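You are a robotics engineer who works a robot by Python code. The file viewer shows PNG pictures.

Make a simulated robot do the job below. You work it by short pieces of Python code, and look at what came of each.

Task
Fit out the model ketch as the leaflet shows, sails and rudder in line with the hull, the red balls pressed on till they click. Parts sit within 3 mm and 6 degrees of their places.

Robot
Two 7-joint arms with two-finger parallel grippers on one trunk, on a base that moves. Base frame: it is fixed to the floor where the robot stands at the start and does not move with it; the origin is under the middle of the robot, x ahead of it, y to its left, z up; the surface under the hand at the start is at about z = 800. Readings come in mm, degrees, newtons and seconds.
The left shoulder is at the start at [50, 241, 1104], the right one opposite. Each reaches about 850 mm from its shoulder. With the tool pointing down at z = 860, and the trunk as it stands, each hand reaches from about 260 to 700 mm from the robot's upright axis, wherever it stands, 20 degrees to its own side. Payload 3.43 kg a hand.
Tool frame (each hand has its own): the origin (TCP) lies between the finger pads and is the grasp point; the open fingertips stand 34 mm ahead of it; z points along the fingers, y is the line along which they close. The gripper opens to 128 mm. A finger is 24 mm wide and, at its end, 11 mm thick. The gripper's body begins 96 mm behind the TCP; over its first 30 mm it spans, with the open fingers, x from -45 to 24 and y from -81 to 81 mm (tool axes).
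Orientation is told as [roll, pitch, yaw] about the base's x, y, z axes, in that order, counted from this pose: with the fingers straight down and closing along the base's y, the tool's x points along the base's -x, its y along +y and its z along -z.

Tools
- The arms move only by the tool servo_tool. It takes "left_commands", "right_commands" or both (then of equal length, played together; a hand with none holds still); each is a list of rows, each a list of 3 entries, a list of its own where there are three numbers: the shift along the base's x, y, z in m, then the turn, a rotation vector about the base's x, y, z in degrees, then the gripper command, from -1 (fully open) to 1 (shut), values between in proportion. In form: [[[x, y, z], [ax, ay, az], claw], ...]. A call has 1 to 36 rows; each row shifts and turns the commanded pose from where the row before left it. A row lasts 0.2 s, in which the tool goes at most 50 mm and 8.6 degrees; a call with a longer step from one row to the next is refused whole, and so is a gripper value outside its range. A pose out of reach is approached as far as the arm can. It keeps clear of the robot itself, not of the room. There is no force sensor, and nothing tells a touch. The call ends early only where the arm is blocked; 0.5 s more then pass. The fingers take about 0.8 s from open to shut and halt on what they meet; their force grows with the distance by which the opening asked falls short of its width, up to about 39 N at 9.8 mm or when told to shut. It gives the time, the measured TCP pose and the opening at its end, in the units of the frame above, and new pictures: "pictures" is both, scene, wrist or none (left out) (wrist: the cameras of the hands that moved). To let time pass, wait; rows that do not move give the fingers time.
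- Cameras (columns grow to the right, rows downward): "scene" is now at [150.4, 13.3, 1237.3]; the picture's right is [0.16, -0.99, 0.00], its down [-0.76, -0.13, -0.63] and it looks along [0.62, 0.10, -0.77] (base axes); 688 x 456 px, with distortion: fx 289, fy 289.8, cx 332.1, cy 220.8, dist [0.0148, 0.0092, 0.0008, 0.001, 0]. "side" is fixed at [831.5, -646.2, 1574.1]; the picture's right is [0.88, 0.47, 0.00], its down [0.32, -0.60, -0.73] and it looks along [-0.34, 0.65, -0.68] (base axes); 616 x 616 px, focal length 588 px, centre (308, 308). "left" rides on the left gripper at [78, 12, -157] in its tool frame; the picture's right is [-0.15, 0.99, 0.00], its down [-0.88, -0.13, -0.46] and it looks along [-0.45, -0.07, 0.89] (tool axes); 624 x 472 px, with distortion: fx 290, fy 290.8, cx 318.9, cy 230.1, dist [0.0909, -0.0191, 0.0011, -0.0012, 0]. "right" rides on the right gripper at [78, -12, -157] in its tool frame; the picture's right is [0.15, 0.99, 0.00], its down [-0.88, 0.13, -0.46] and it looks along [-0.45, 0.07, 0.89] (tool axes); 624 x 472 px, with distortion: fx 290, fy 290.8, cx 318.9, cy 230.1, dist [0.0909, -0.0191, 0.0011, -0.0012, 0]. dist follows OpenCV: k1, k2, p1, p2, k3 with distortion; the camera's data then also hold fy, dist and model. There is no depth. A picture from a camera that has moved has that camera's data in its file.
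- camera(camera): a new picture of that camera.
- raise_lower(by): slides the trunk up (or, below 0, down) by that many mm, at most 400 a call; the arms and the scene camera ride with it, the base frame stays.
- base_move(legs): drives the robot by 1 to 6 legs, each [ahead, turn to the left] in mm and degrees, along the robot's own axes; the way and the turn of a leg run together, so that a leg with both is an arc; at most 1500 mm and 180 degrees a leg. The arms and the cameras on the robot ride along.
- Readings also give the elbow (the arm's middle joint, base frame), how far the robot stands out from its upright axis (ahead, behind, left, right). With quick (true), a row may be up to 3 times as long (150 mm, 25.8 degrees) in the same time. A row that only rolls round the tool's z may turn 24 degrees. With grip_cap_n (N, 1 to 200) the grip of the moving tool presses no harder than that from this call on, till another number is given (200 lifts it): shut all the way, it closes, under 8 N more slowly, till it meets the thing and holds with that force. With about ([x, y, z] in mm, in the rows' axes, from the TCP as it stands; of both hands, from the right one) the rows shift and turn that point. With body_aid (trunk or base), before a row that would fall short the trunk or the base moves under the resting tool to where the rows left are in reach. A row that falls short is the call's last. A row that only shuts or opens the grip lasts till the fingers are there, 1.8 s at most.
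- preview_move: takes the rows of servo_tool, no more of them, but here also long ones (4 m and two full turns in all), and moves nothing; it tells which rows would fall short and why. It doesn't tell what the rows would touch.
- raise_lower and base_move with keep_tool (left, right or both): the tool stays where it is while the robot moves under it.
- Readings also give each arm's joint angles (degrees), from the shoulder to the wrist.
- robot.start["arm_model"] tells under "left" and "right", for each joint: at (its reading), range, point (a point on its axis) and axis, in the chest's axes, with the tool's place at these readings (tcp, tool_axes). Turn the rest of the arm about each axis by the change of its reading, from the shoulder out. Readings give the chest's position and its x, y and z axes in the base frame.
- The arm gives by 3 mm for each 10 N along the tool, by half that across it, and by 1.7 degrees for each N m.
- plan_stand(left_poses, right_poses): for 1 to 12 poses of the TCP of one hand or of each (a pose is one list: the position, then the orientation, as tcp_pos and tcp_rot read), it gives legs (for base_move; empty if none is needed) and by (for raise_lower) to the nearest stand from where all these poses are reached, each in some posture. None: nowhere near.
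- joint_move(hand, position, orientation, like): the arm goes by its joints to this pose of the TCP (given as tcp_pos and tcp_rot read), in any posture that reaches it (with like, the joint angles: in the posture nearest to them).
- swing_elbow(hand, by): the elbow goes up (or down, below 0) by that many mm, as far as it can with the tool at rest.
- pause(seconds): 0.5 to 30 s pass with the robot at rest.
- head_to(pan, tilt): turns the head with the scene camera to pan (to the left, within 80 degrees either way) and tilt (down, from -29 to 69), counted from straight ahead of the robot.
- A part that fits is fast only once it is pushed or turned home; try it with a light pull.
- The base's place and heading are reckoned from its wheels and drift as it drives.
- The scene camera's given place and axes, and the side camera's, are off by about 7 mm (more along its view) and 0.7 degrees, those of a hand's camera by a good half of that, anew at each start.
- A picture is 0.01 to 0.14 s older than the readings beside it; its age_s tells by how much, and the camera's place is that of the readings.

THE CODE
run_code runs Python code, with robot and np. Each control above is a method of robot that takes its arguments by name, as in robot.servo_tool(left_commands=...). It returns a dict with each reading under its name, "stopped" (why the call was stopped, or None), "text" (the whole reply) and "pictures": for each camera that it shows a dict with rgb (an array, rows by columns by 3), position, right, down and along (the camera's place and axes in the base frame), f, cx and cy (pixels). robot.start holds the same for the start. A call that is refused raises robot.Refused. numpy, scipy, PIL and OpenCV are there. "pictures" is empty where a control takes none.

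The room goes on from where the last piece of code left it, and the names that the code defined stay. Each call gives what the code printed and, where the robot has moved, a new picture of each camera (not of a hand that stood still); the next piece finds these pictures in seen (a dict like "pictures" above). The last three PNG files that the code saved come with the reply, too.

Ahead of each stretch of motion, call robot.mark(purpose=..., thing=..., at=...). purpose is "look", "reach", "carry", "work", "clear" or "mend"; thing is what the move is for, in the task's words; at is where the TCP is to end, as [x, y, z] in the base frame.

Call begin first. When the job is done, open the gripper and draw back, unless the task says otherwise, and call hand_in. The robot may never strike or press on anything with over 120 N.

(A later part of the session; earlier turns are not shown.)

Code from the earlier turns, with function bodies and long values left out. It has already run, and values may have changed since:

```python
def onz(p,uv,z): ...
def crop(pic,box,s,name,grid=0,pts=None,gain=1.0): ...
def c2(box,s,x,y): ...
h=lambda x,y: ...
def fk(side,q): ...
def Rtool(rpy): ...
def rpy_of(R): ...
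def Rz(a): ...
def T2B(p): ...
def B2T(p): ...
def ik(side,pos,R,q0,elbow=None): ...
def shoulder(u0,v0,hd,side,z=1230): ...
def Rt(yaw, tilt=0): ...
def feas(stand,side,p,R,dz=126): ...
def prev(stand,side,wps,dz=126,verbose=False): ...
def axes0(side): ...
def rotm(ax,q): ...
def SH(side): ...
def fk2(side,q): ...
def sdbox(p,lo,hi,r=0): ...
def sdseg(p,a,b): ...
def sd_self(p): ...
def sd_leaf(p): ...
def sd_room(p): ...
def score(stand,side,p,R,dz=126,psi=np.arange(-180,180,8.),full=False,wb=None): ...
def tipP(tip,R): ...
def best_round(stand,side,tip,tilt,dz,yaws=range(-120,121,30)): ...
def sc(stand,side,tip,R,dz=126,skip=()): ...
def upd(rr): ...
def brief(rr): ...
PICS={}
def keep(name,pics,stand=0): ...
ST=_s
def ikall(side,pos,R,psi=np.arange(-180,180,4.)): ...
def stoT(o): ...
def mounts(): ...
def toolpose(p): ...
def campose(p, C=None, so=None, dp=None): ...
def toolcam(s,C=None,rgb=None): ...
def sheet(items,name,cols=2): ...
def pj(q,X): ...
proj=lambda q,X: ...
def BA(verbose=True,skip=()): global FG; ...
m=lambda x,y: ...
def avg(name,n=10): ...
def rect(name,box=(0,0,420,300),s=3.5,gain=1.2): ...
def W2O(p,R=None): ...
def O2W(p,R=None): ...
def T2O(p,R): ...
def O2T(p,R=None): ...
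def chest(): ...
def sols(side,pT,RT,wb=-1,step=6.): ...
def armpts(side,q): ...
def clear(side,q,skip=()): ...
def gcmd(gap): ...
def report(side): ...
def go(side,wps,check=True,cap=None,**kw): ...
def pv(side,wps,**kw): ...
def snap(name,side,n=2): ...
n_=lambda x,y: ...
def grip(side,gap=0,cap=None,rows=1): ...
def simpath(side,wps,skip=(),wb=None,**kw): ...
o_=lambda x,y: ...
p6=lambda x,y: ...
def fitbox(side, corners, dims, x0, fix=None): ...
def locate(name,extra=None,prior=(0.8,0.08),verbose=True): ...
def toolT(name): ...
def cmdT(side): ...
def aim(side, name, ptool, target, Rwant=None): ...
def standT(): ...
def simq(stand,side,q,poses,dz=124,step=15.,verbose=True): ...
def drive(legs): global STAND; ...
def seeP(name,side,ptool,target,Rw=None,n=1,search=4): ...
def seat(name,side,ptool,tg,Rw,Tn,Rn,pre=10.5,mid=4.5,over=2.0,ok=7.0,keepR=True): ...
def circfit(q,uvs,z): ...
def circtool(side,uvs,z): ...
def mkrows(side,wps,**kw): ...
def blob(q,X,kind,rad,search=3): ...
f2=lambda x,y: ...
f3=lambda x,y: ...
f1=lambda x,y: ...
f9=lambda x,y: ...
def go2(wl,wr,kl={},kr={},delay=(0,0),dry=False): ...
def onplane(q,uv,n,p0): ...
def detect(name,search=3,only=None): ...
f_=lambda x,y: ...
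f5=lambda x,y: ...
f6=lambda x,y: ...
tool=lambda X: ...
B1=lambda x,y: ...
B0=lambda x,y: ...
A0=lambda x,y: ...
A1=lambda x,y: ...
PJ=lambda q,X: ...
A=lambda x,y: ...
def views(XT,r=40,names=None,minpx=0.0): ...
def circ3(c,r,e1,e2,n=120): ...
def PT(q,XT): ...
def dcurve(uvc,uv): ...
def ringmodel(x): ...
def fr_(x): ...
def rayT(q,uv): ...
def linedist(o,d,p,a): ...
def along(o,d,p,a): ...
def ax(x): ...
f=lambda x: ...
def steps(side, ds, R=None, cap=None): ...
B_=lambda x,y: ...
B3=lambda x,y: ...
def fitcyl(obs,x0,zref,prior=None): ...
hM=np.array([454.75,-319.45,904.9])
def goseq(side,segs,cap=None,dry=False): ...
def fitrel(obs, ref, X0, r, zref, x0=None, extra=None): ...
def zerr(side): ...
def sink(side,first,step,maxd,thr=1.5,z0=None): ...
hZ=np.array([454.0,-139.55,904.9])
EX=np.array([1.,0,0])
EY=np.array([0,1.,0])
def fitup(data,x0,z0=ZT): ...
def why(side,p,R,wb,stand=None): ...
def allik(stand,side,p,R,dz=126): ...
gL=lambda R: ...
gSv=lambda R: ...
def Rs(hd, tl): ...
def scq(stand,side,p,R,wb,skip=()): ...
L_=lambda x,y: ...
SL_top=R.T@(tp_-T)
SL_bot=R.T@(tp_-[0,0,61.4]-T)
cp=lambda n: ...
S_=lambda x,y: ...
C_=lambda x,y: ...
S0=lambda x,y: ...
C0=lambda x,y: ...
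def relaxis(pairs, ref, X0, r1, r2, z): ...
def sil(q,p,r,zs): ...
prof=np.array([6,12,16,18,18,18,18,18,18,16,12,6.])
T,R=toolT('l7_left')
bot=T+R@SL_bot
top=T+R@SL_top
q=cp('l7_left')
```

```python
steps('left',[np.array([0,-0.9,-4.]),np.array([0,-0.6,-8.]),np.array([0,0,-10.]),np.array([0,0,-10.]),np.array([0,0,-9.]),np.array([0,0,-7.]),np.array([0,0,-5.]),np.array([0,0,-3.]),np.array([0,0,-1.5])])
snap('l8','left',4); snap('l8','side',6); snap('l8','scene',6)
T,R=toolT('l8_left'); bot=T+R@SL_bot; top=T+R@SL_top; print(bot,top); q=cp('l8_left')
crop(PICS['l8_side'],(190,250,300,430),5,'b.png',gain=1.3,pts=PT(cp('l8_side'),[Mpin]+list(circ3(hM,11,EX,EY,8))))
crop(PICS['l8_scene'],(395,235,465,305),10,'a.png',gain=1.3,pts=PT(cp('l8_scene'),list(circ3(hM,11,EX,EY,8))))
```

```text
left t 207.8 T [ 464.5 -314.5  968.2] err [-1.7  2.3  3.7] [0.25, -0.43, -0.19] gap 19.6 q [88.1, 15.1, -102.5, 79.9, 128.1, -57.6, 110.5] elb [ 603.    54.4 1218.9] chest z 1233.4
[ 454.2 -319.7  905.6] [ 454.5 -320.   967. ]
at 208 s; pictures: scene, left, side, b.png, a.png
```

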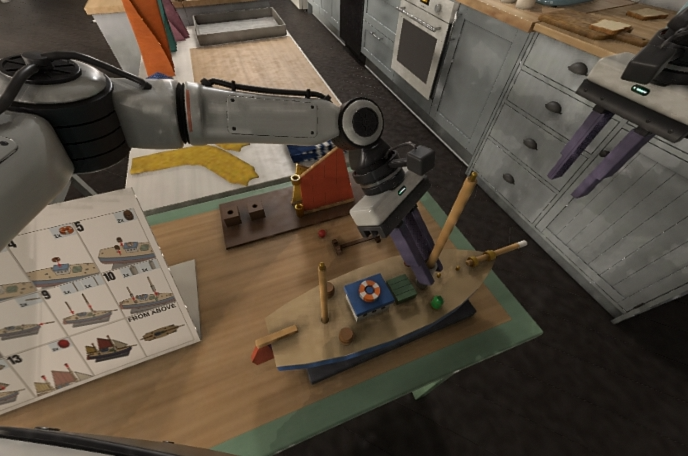

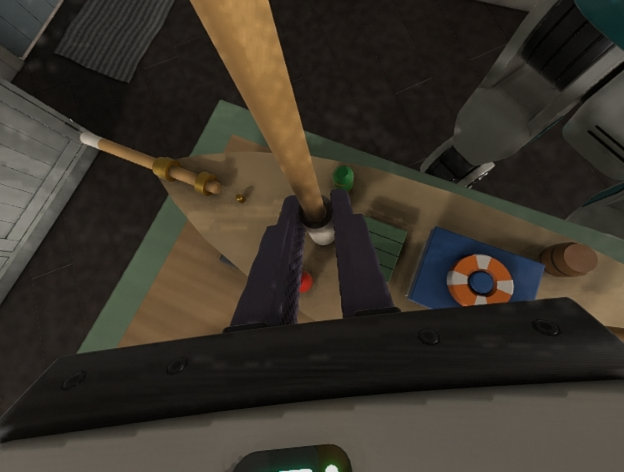

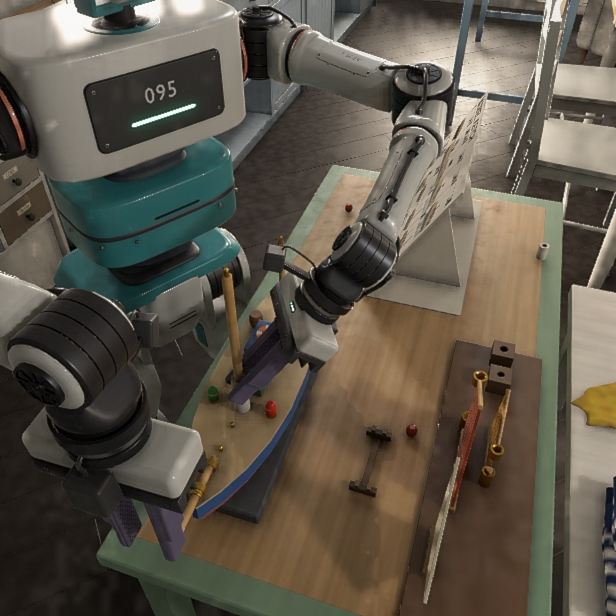

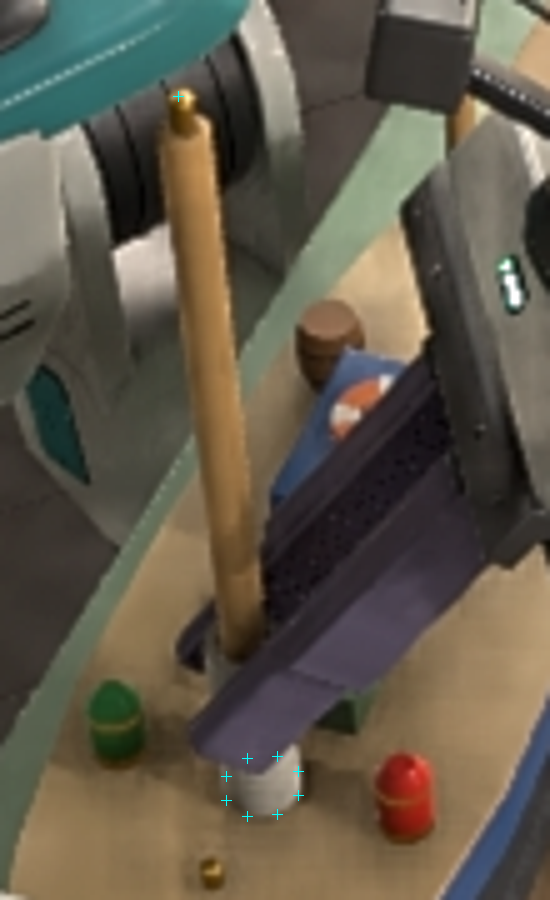

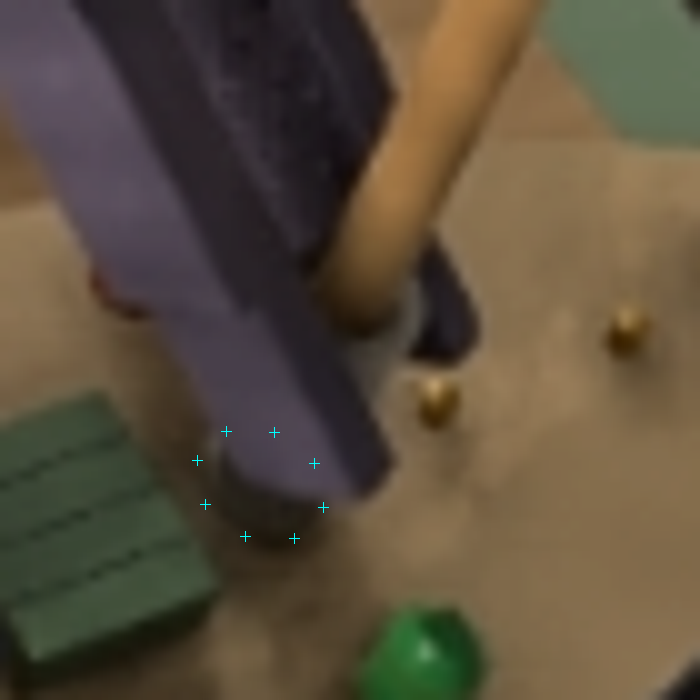

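```python
Tc,Rc_=cmdT('left'); RS1=Rs(90,-25); gs_=np.array([869.7,315.5,821.5]); PGS=np.array([0,0,22.]); TgS=gs_-RS1@PGS; off=np.array([-0.3,2.2,2.3])
wl=[(Tc-Rc_[:,2]*60,Rc_),(np.array([600,-200,1085.]),Rs(185,-28)),(np.array([790,20,1075.]),Rs(125,-15)),(np.array([865,220,960.]),Rs(92,-22)),(TgS-off-RS1[:,2]*50,RS1),(TgS-off-RS1[:,2]*32,RS1)]
simpath('left',wl,blend=18); pv('left',wl+[(TgS-off,RS1)],blend=18)
```

```text
[ 477.4 -310.3  979.9] [  89.    16.4 -102.    79.2  129.8  -59.3  109. ] mastM 41
[ 525.1 -272.7 1029.4] [ 94.3  20.7 -99.8  76.3 132.2 -72.3 101.4] mastZ 102
[ 576.  -223.3 1067.2] [ 99.   22.2 -98.6  70.1 130.5 -88.4  88. ] mastZ 164
[ 624.6 -171.5 1083.7] [101.4  24.4 -98.9  65.3 126.2 -99.4  70.4] main 175
[ 671.3 -117.4 1081.2] [ 101.9   28.1  -99.9   62.8  119.8 -105.4   49.8] main 173
[ 718.   -63.4 1078.8] [ 102.6   32.2 -101.    61.2  112.1 -108.3   28.4] leaf 169
[ 764.7   -9.3 1076.3] [ 103.5   36.9 -102.4   60.1  104.1 -108.1    6.6] leaf 172
[ 801.3   50.3 1057.6] [ 103.4   42.4 -105.6   60.3   98.  -104.9  -12.9] leaf 134
[ 826.2  116.4 1019.5] [ 101.3   47.8 -109.7   60.5   92.8  -99.9  -29.5] leaf 92
[851.  182.6 981.5] [  98.1   52.3 -112.5   58.2   87.6  -93.2  -46. ] leaf 88
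[866.8 242.3 933.2] [  92.5   54.9 -114.6   53.8   84.8  -84.8  -57.4] leaf 89
[869.8 283.4 881.5] [  85.5   54.4 -116.3   47.5   85.4  -77.   -61.7] leaf 53
[870.  290.5 868.1] [  83.4   53.9 -116.4   45.3   86.3  -75.   -62.7] leaf 44
[870.  290.5 868.1] [  83.4   53.9 -116.4   45.3   86.3  -75.   -62.7] leaf 44
25 every row is in reach
at 208 s; pictures: scene, side
```

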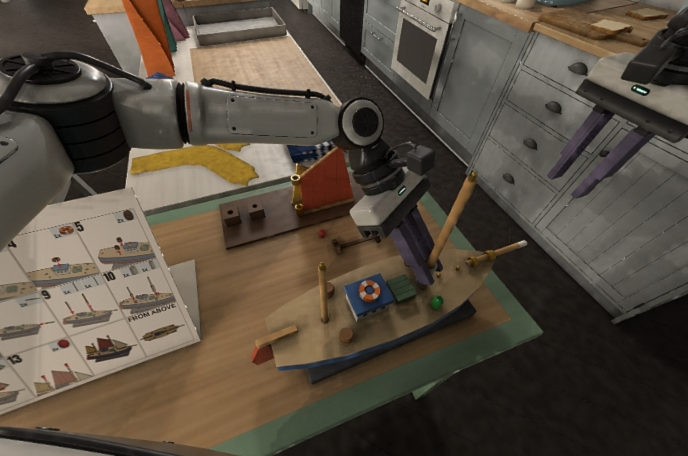

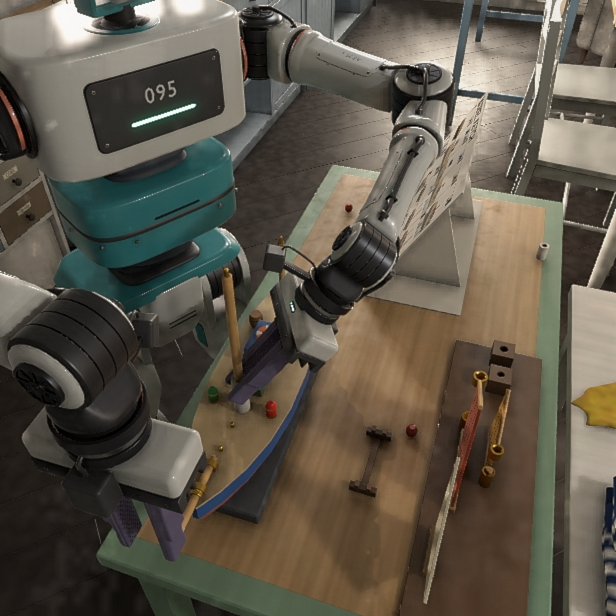

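```python
robot.mark(purpose='clear',thing='long sleeve',at=W2O(T2B(Tc-Rc_[:,2]*60)).tolist())
grip('left',40)
robot.mark(purpose='reach',thing='short sleeve',at=W2O(T2B(TgS)).tolist())
go('left',wl[:4]+[(TgS-off-RS1[:,2]*48,RS1)],blend=18,v=38)
print(clear('left',np.array(ST['left_joint angles'])))
snap('k1','left',4); T,R=toolT('k1_left'); print(T-cmdT('left')[0])
q=cp('k1_left'); crop(PICS['k1_left'],(240,120,400,310),5,'a.png',gain=1.2,pts=PT(q,circ3([869.7,315.5,831.6],10.2,EX,EY,8)))
simpath('left',[(TgS-off,RS1)],v=12)
```

```text
left t 208.7 T [ 464.7 -313.2  966.9] err [-1.5  3.6  2.4] [0.28, -0.65, -0.33] gap 39.9 q [88.1, 15.2, -102.6, 80.2, 127.9, -57.3, 110.5] elb [ 607.5   54.4 1218.4] chest z 1233.4
left t 214.0 T [868.6 286.5 885.8] err [-1.3  2.8  3.2] [-0.7, 0.37, -0.23] gap 39.9 q [85.1, 56.0, -113.3, 48.7, 83.8, -78.1, -62.6] elb [ 600.7  268.2 1210.3] chest z 1233.4
{'leaf': 55, 'table': 168, 'hull': 382, 'main': 344, 'jib': 524, 'mastZ': 402, 'mastM': 555}
[-1.3  2.6  3.3]
[870.  287.8 873.9] [  82.9   54.6 -113.1   46.3   83.7  -76.8  -62.4] leaf 46
[870.  295.9 856.5] [  80.8   53.5 -114.7   43.3   85.9  -73.9  -63.7] leaf 35
[870.  304.  839.1] [  78.4   52.  -116.    39.6   88.4  -71.1  -65.4] leaf 23
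[870.  304.  839.1] [  78.4   52.  -116.    39.6   88.4  -71.1  -65.4] leaf 23
at 214 s; pictures: scene, left, side, a.png
```

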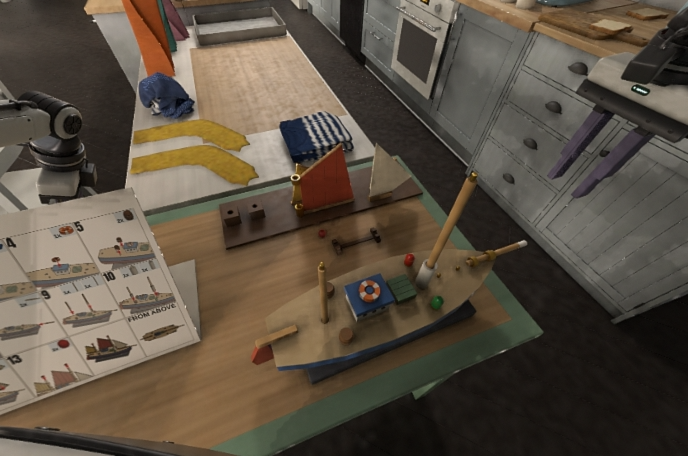

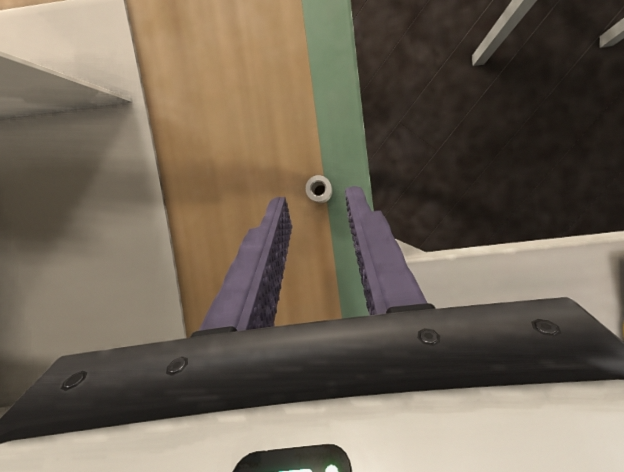

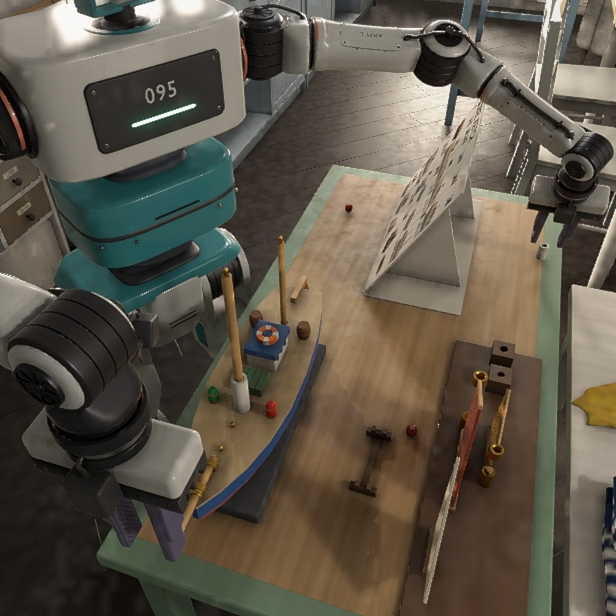

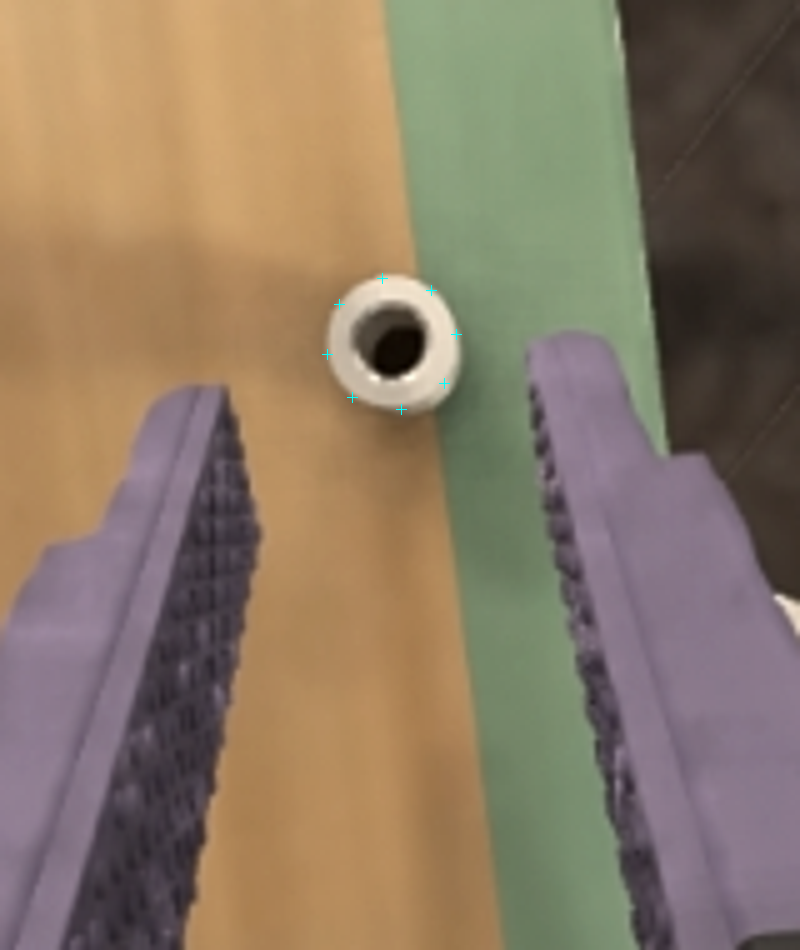

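```python
Tc,Rc_=cmdT('left')
X=B2T(onz(q,c2((240,120),5,392,341),831.6)); print(X)
go('left',[(Tc+(np.array([X[0],X[1],822.])-(T+R@PGS)),Rc_)],v=12,blend=0)
print(clear('left',np.array(ST['left_joint angles'])))
grip('left',0,cap=20)
snap('k2','left',4); T,R=toolT('k2_left'); print(T+R@PGS)
crop(PICS['k2_left'],(260,160,380,270),8,'a.png',gain=1.1)
```

```text
[869.8 316.  831.6]
left t 215.5 T [868.4 307.8 842. ] err [-2.7  3.4  3.3] [-0.7, 0.37, -0.23] gap 39.9 q [77.3, 53.5, -111.5, 40.3, 85.8, -72.3, -66.5] elb [ 602.6  261.4 1182.7] chest z 1233.4
{'leaf': 24, 'table': 124, 'hull': 364, 'main': 355, 'jib': 539, 'mastZ': 387, 'mastM': 545}
left t 216.8 T [869.5 307.2 842. ] err [-1.6  2.8  3.3] [-0.6, 0.1, -0.25] gap 18.3 q [77.5, 53.6, -111.6, 40.9, 85.3, -72.4, -65.9] elb [ 601.3  260.5 1182.2] chest z 1233.4
[869.6 316.3 821. ]
at 217 s; pictures: scene, left, side, a.png
```

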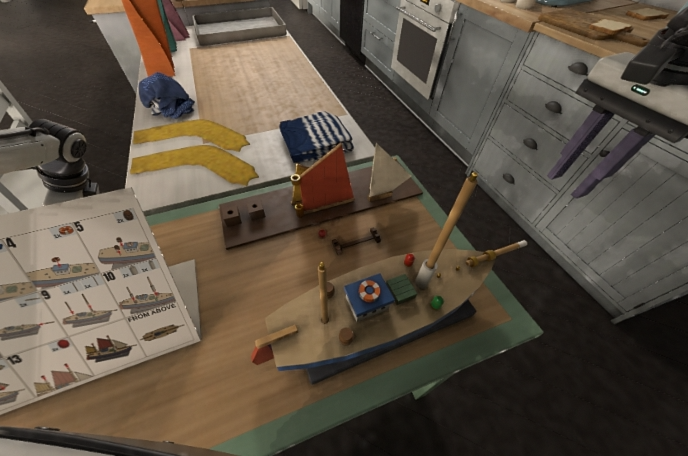

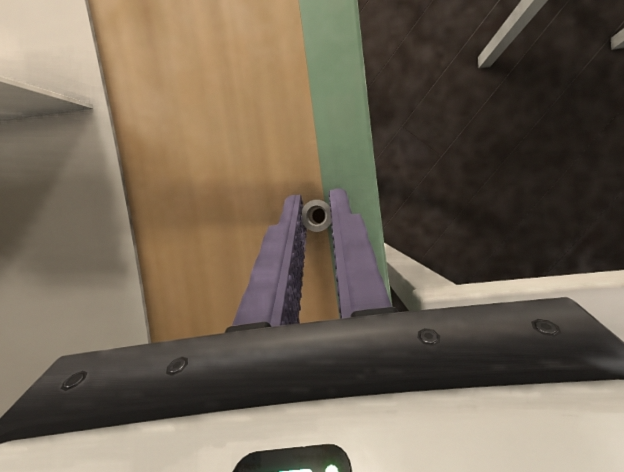

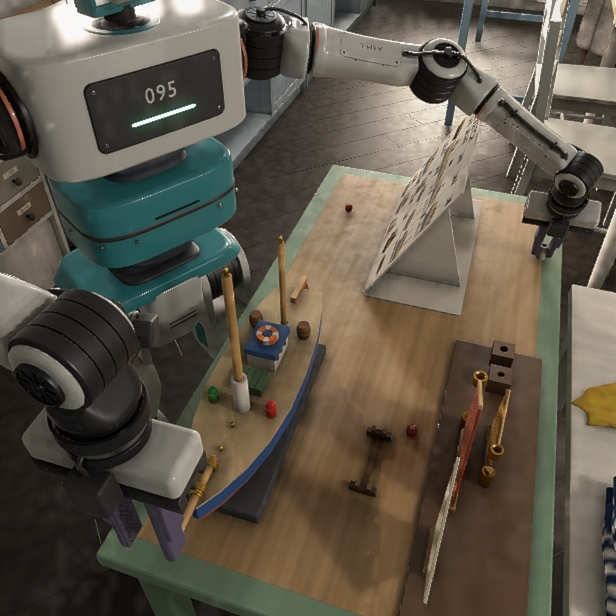

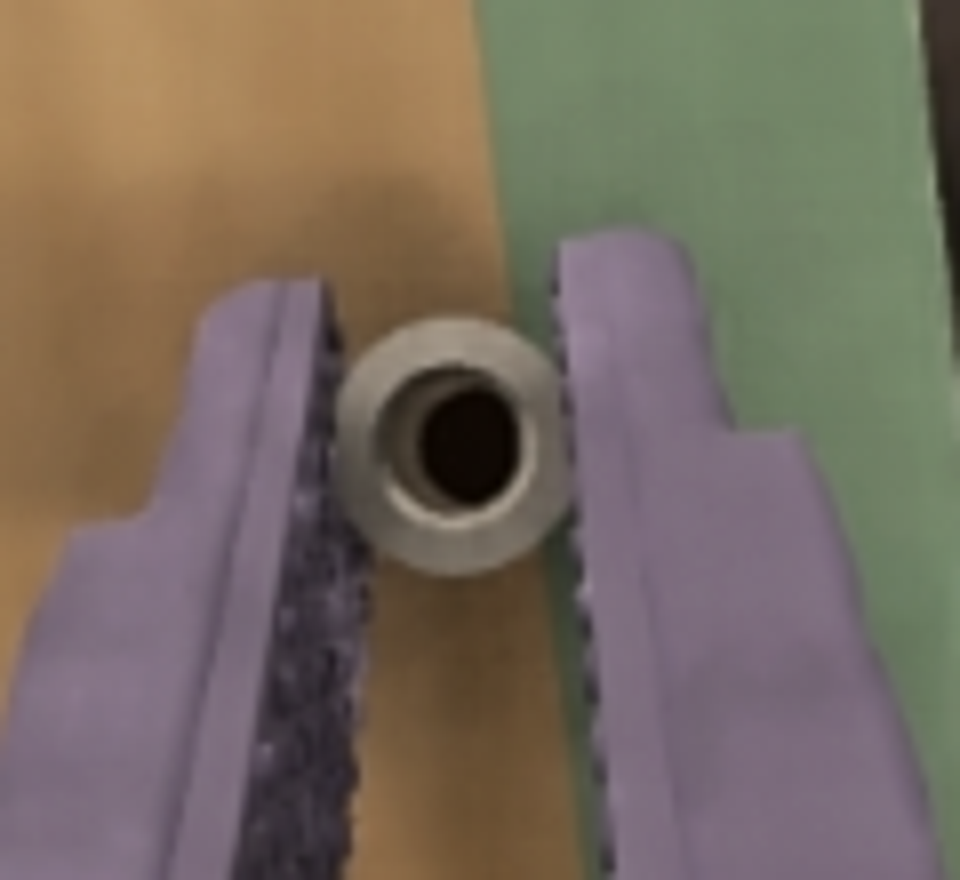

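```python
q=cp('k2_left'); L_=lambda x,y:c2((260,160),8,x,y)
tp_=B2T(onz(q,L_(456,447),831.6)); print(tp_)
SS_top=R.T@(tp_-T); SS_bot=R.T@(tp_-[0,0,31.1]-T); print(SS_top,SS_bot)
Tc,Rc_=cmdT('left'); RZ2=Rz(90)@Rc_; RZa=Rz(90)@R
Tm=Zpin+[0,0,7]-RZa@SS_bot-np.array([-1.0,2.2,2.8]); print(Tm)
wl=[(Tc+[0,-8,60],Rc_),(np.array([850,200,1010.]),Rs(98,-22)),(np.array([720,0,1125.]),Rs(135,-18)),(Tm+[35,8,30],Rs(175,-24)),(Tm+[0,0,14],RZ2),(Tm,RZ2)]
simpath('left',wl,blend=15)
robot.mark(purpose='carry',thing='short sleeve',at=W2O(T2B(Tm+[-1,2,-175])).tolist())
go('left',wl,blend=15,v=38)
snap('k3','left',5); snap('k3','side',8); snap('k3','scene',8)
T,R=toolT('k3_left'); bot=T+R@SS_bot; top=T+R@SS_top; print(bot,top)
crop(PICS['k3_left'],(280,180,360,250),12,'a.png',gain=1.3,pts=PT(cp('k3_left'),[Zpin,bot,top]))
sheet([crop(PICS['k3_side'],(255,200,315,270),11,None,gain=1.2,pts=PT(cp('k3_side'),[Zpin,bot,top])),crop(PICS['k3_scene'],(290,225,350,295),11,None,gain=1.2,pts=PT(cp('k3_scene'),[Zpin,bot,top]))],'b.png')
```

```text
[869.9 315.7 831.6]
[ 3.9  0.2 12.1] [-9.   0.3 40.5]
[ 463.9 -142.4 1120.2]
[871.1 301.7 858.7] [  80.1   54.  -112.5   42.7   84.6  -74.4  -64.7] leaf 35
[865.4 270.3 928.8] [  91.4   57.1 -114.    53.2   83.2  -84.3  -58.7] leaf 84
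[854.  218.  989.2] [  98.3   55.4 -111.4   58.2   84.2  -94.5  -50.8] leaf 93
[ 824.1  160.1 1032.9] [ 103.3   52.8 -109.9   63.8   89.  -102.7  -35.3] leaf 96
[ 784.5   99.2 1067.9] [ 105.7   49.5 -106.1   68.8   95.4 -109.2  -15.3] leaf 113
[ 744.9   38.3 1103. ] [ 108.1   44.9 -103.1   71.5  103.5 -112.6    4.8] leaf 159
[ 694.6  -15.4 1127.9] [ 110.4   41.1 -101.3   75.9  112.8 -112.7   26.8] leaf 180
[ 626.   -57.1 1135.7] [ 111.    39.4  -99.1   84.9  122.  -108.8   51.4] leaf 183
[ 557.4  -98.8 1143.5] [ 113.7   36.2  -99.8   92.4  130.7 -100.4   73.2] mastZ 193
[ 488.4 -136.7 1145.3] [115.6  32.5 -99.6  99.7 136.2 -89.5  93.3] mastM 144
[ 464.2 -142.3 1123.2] [ 114.9   32.3 -101.2  104.9  135.5  -82.8   98.9] mastM 122
[ 463.9 -142.4 1120.2] [ 114.6   32.3 -101.3  105.1  135.2  -82.5   98.9] mastM 120
left t 221.8 T [ 461.2 -140.6 1122.2] err [-2.7  1.8  2. ] [-0.0, -0.6, 0.01] gap 17.8 q [119.5, 31.6, -106.0, 105.7, 138.4, -80.2, 96.8] elb [ 595.4  155.6 1358.9] chest z 1232.7
[ 454.3 -140.7 1082. ] [ 454.2 -140.8 1113.1]
at 222 s; pictures: scene, left, side, a.png, b.png
```

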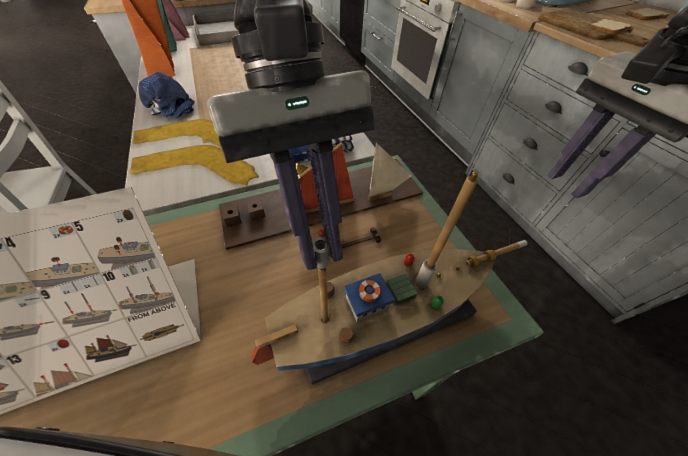

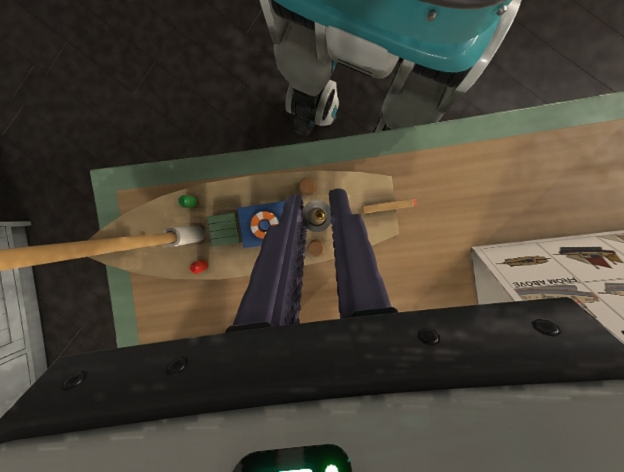

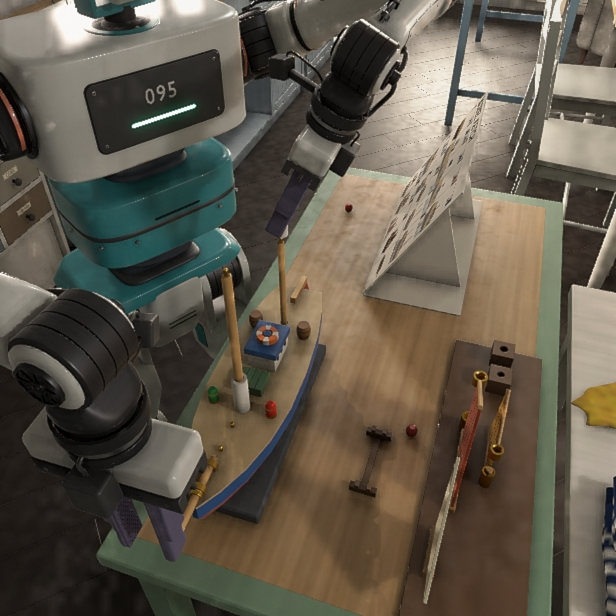

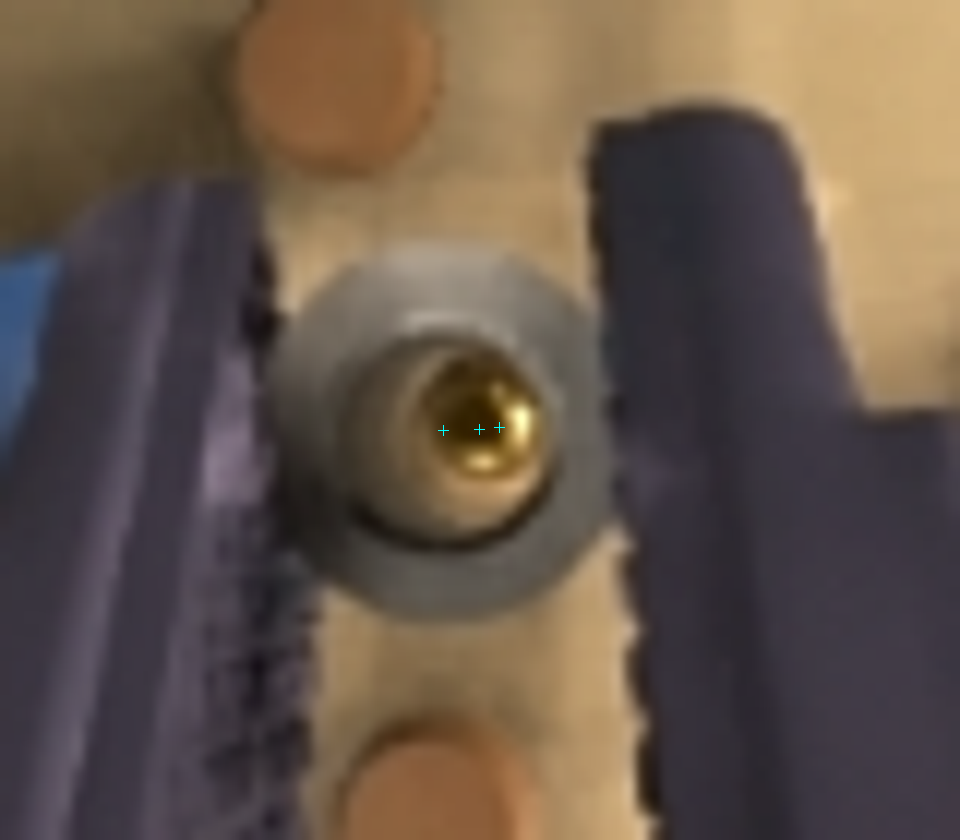

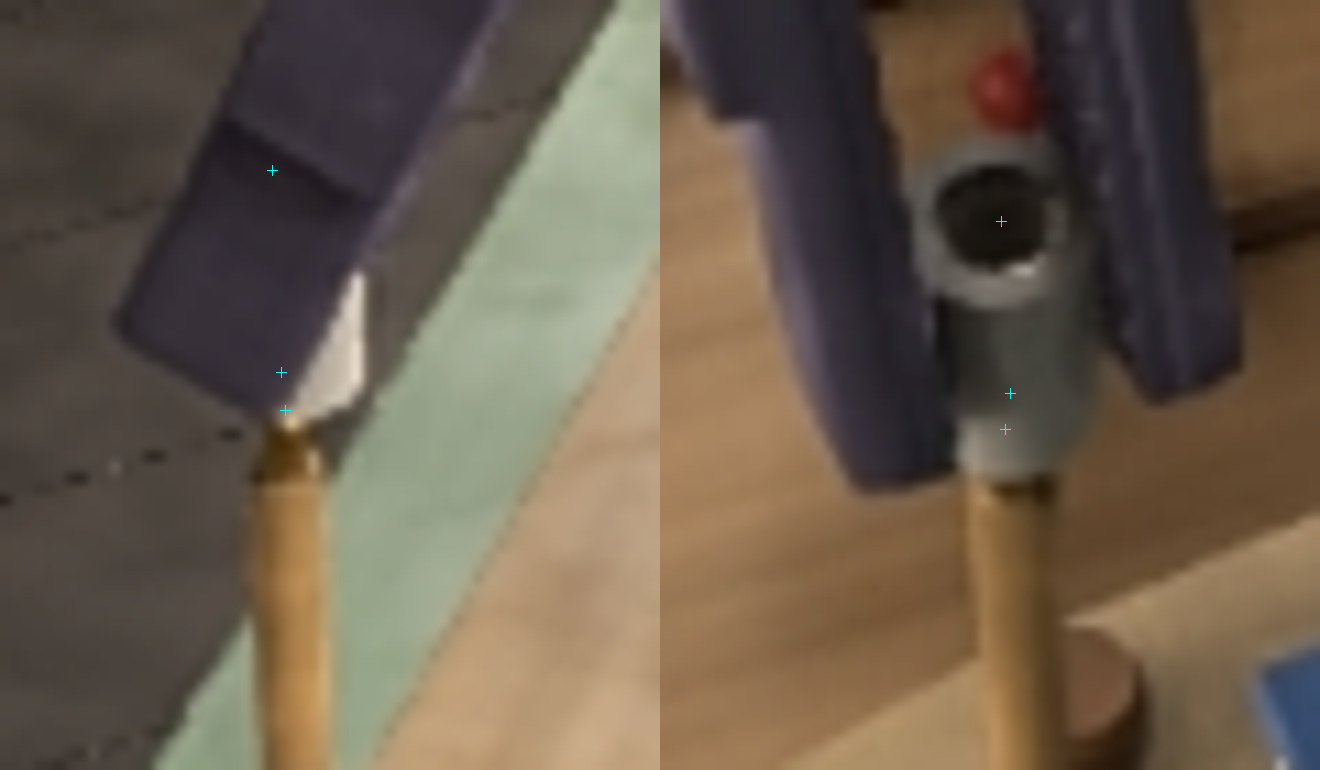

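```python
X=B2T(onz(cp('k3_left'),c2((280,180),12,478,412),1074)); d=X-bot; d[2]=0; print(d)
steps('left',[d*0.7+[0,0,-3.],np.array([0,0,-4.]),np.array([0,0,-3.5]),np.array([0,0,-2.])])
snap('k4','left',5)
T,R=toolT('k4_left'); bot=T+R@SS_bot; top=T+R@SS_top; print(bot,top)
crop(PICS['k4_left'],(280,180,360,250),12,'a.png',gain=1.3,pts=PT(cp('k4_left'),[bot+[0,0,1074-bot[2]]]))
```

```text
[-1.1 -0.4  0. ]
left t 222.9 T [ 462.8 -140.8 1108.8] err [-0.3  1.9  1.1] [-0.0, -0.6, -0.09] gap 17.8 q [118.2, 31.6, -106.7, 106.5, 137.0, -78.8, 96.8] elb [ 599.2  155.6 1357.2] chest z 1232.7
[ 455.1 -141.1 1068.9] [ 455.1 -141.1 1100. ]
at 223 s; pictures: scene, left, side, a.png
```

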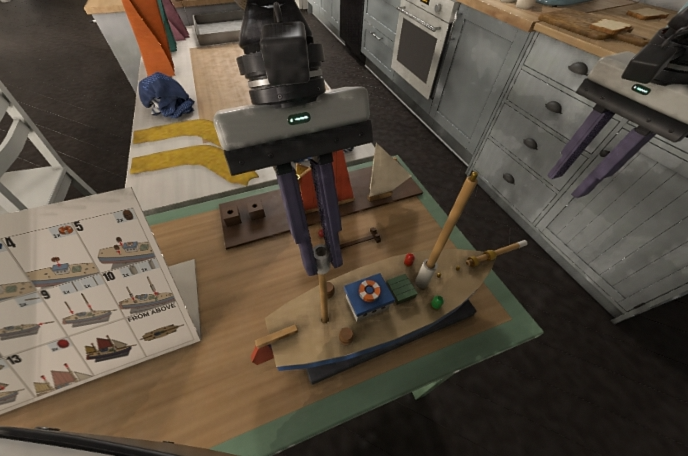

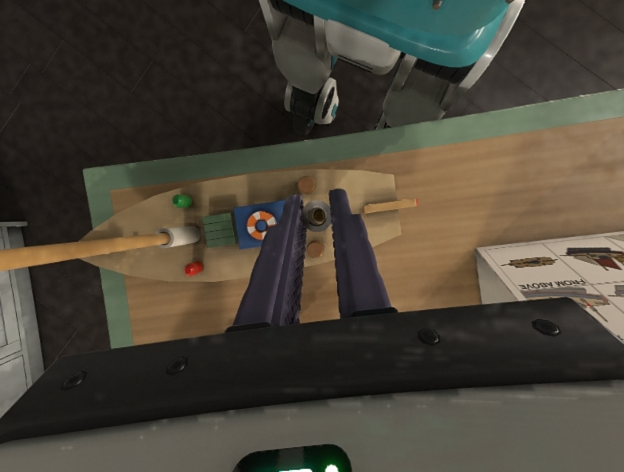

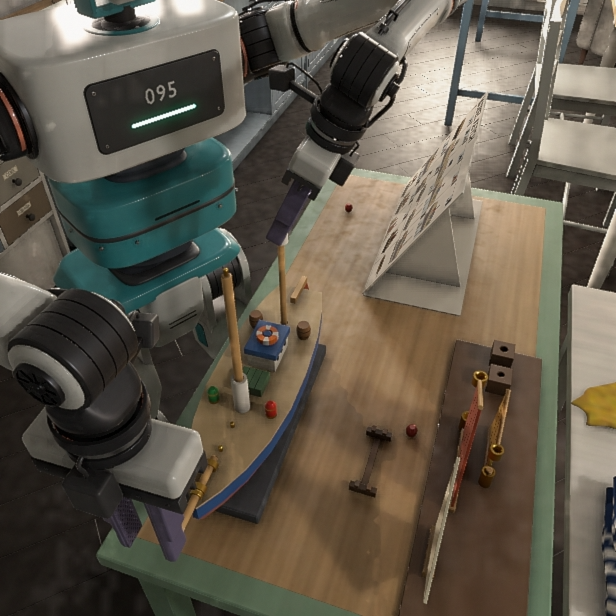

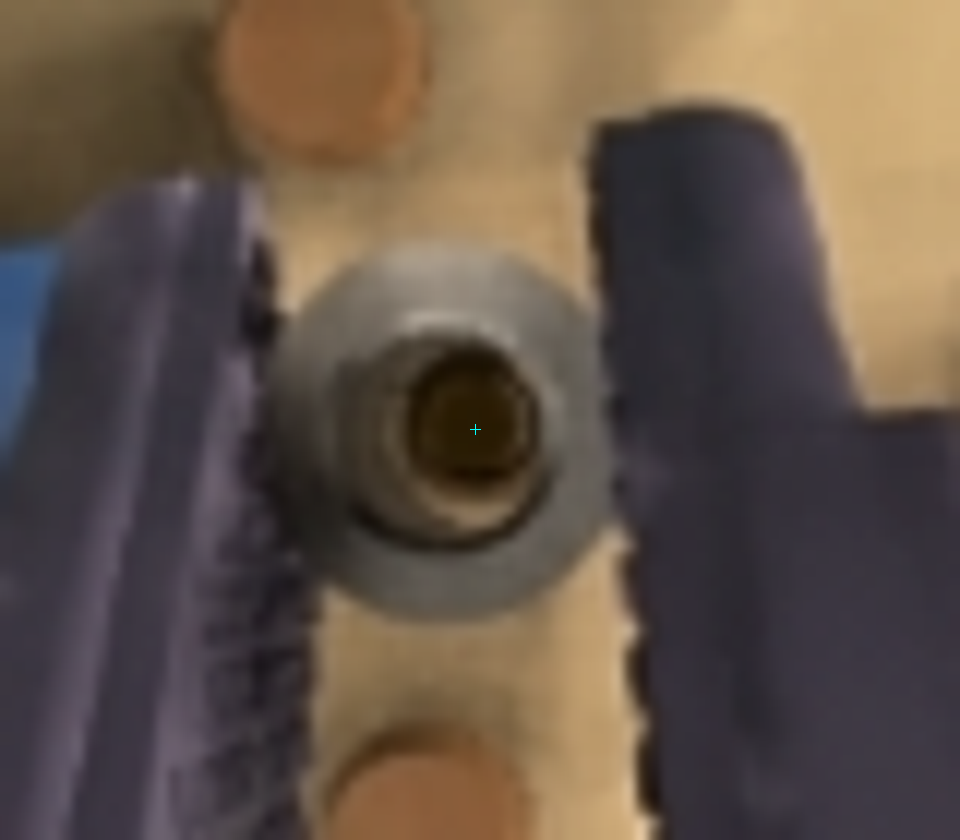

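```python
steps('left',[np.array([-1.1,0,-0.4]),np.array([0,0,-1.5]),np.array([0,0,-2.5]),np.array([0,0,-3.]),np.array([0,0,-3.])])
snap('k5','left',4)
T,R=toolT('k5_left'); bot=T+R@SS_bot; print(bot)
crop(PICS['k5_left'],(280,180,360,250),12,'a.png',gain=1.3,pts=PT(cp('k5_left'),[bot+[0,0,1074-bot[2]]]))
```

```text
left t 224.2 T [ 459.8 -139.8 1100.3] err [-2.2  2.9  3. ] [0.09, -0.6, -0.14] gap 17.8 q [117.3, 31.5, -107.1, 107.1, 136.0, -77.7, 97.0] elb [ 599.3  158.3 1351.4] chest z 1232.7
[ 452.3 -139.8 1059.7]
at 224 s; pictures: scene, left, side, a.png
```

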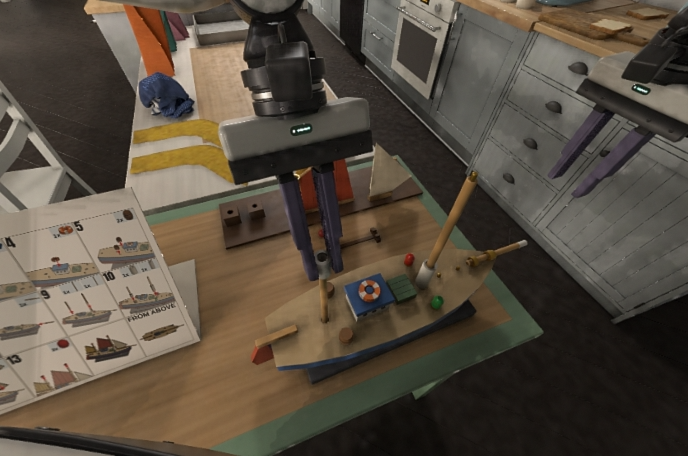

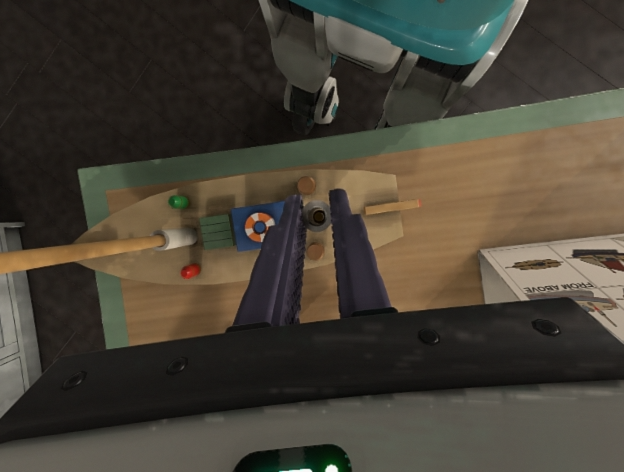

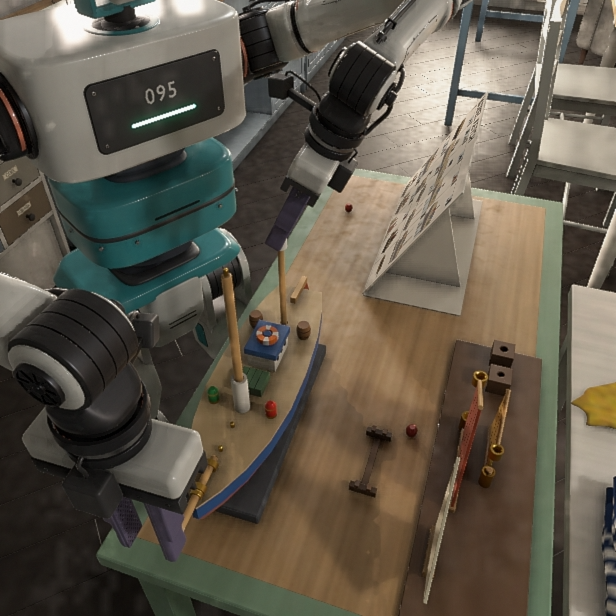

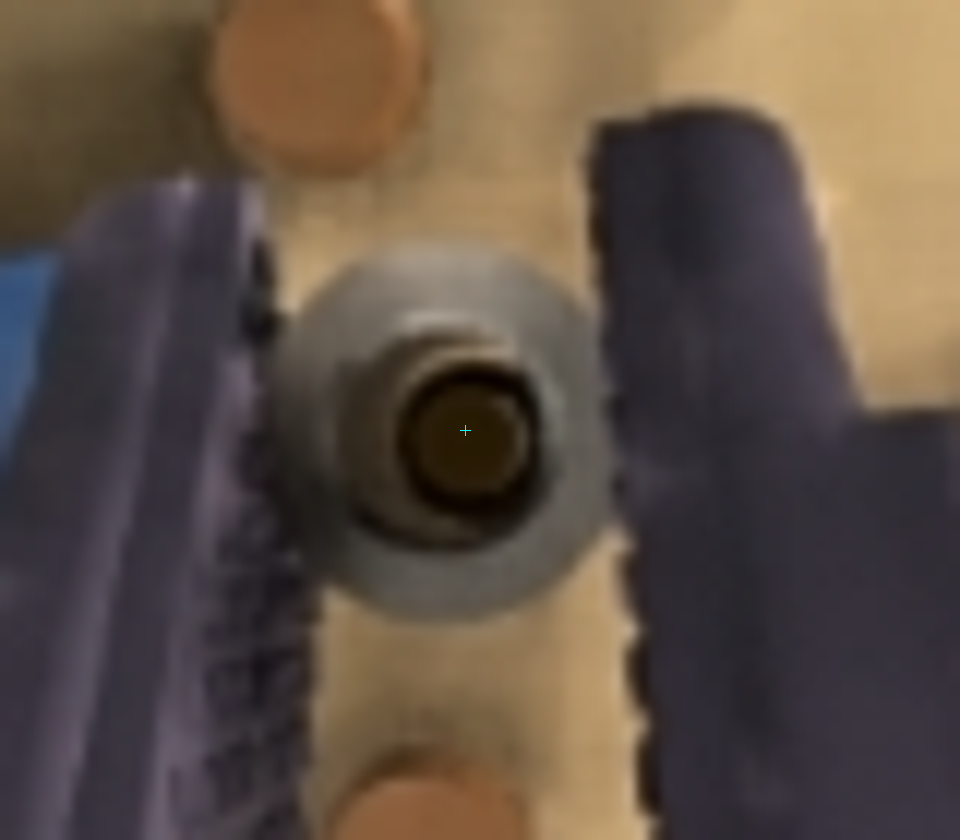

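```python
prof=np.array([6,12,16,18,18,18,16,10,5.])
steps('left',[np.array([1.0,0,0])*(k/prof.sum())+[0,0,-k] for k in prof])
snap('k6','left',4); snap('k6','side',4)
T,R=toolT('k6_left'); bot=T+R@SS_bot; print(bot)
crop(PICS['k6_left'],(220,130,420,310),5,'a.png',gain=1.3,pts=PT(cp('k6_left'),[hZ,Zpin]))
crop(PICS['k6_side'],(240,210,340,360),6,'b.png',gain=1.3,pts=PT(cp('k6_side'),[hZ,Zpin]))
```

```text
left t 226.4 T [ 459.6 -142.1  981.8] err [-3.4  0.6  3.5] [-0.0, -0.7, -0.09] gap 17.8 q [106.2, 29.4, -116.1, 108.8, 124.4, -64.3, 95.0] elb [ 618.6  134.5 1301. ] chest z 1232.2
[ 452.4 -141.   940.4]
at 226 s; pictures: scene, left, side, a.png, b.png
```

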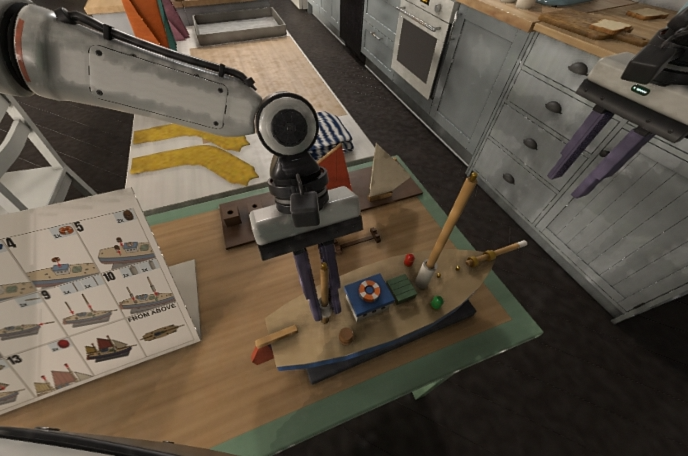

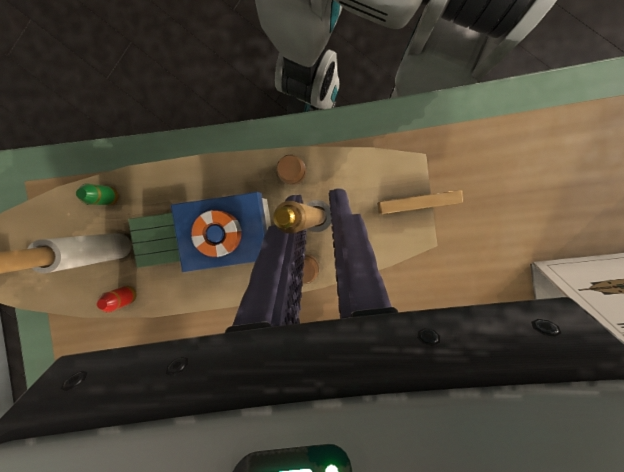

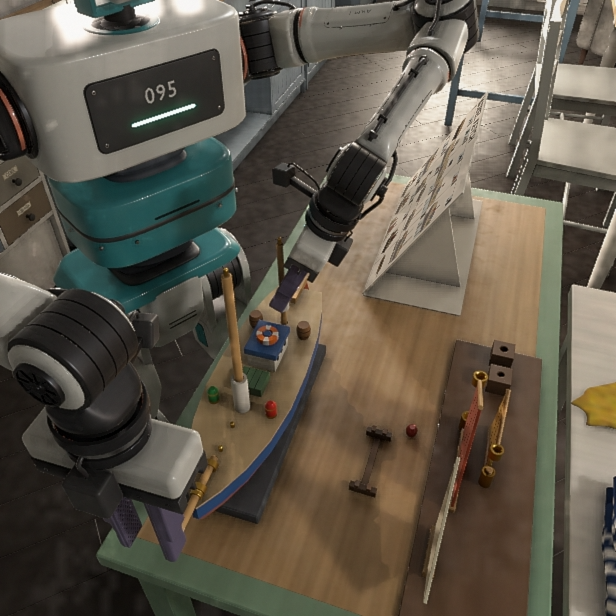

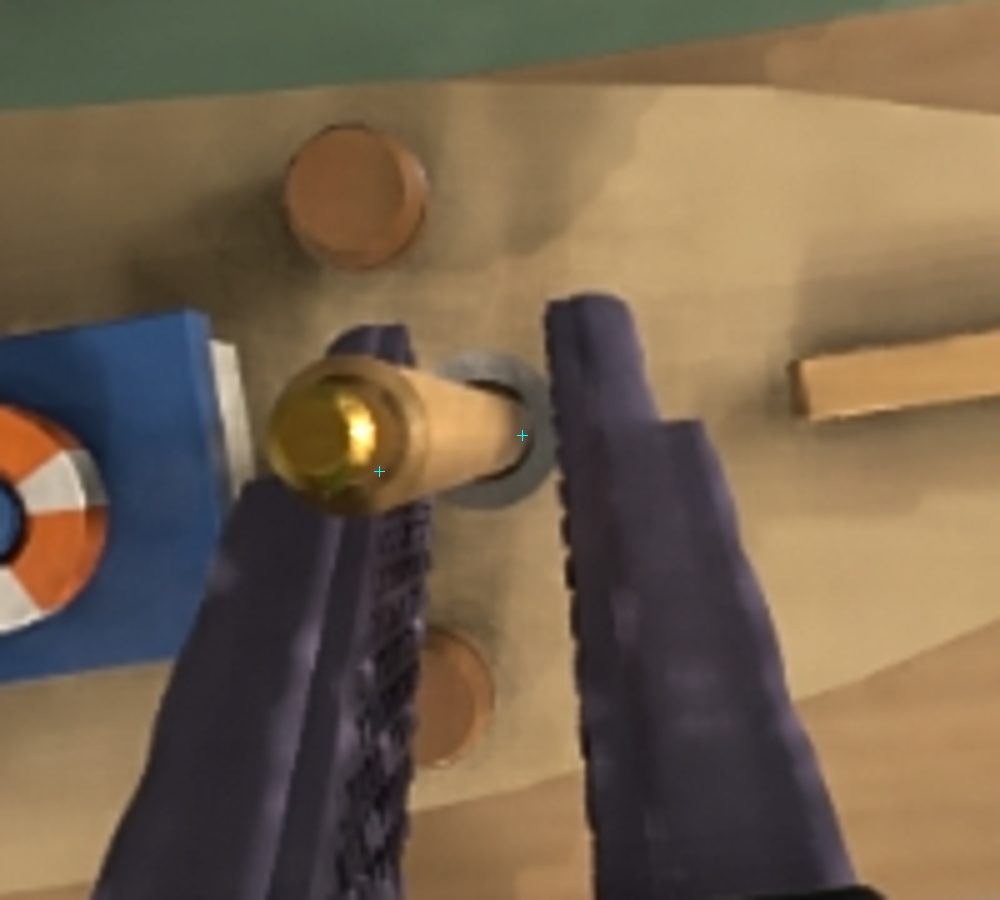

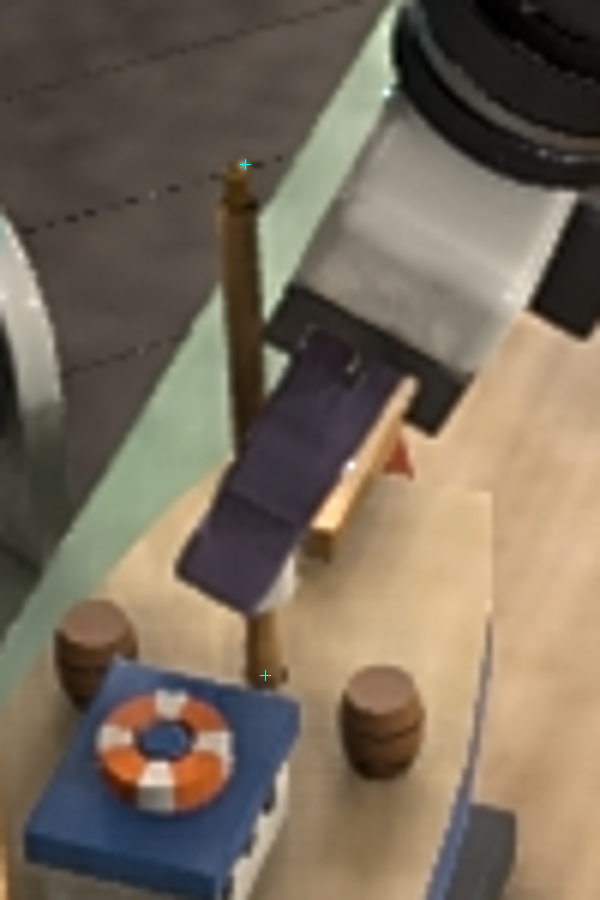

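```python
steps('left',[np.array([0.6,0.5,-4.]),np.array([0.3,0.2,-7.]),np.array([0,0,-8.]),np.array([0,0,-7.]),np.array([0,0,-5.]),np.array([0,0,-3.5]),np.array([0,0,-2.])])
snap('k7','left',4); snap('k7','side',4); snap('k7','scene',4)
T,R=toolT('k7_left'); bot=T+R@SS_bot; print(bot)
crop(PICS['k7_side'],(240,210,340,360),6,'b.png',gain=1.3,pts=PT(cp('k7_side'),list(circ3(hZ,10.2,EX,EY,8))+[Zpin]))
```

```text
left t 228.0 T [ 461.3 -139.7  946.3] err [-2.5  2.3  4.5] [0.09, -0.4, -0.14] gap 17.8 q [102.1, 28.8, -118.0, 107.5, 121.0, -61.6, 94.0] elb [ 616.7  127.6 1281.1] chest z 1232.3
[ 453.6 -138.7  905.2]
at 228 s; pictures: scene, left, side, b.png
```

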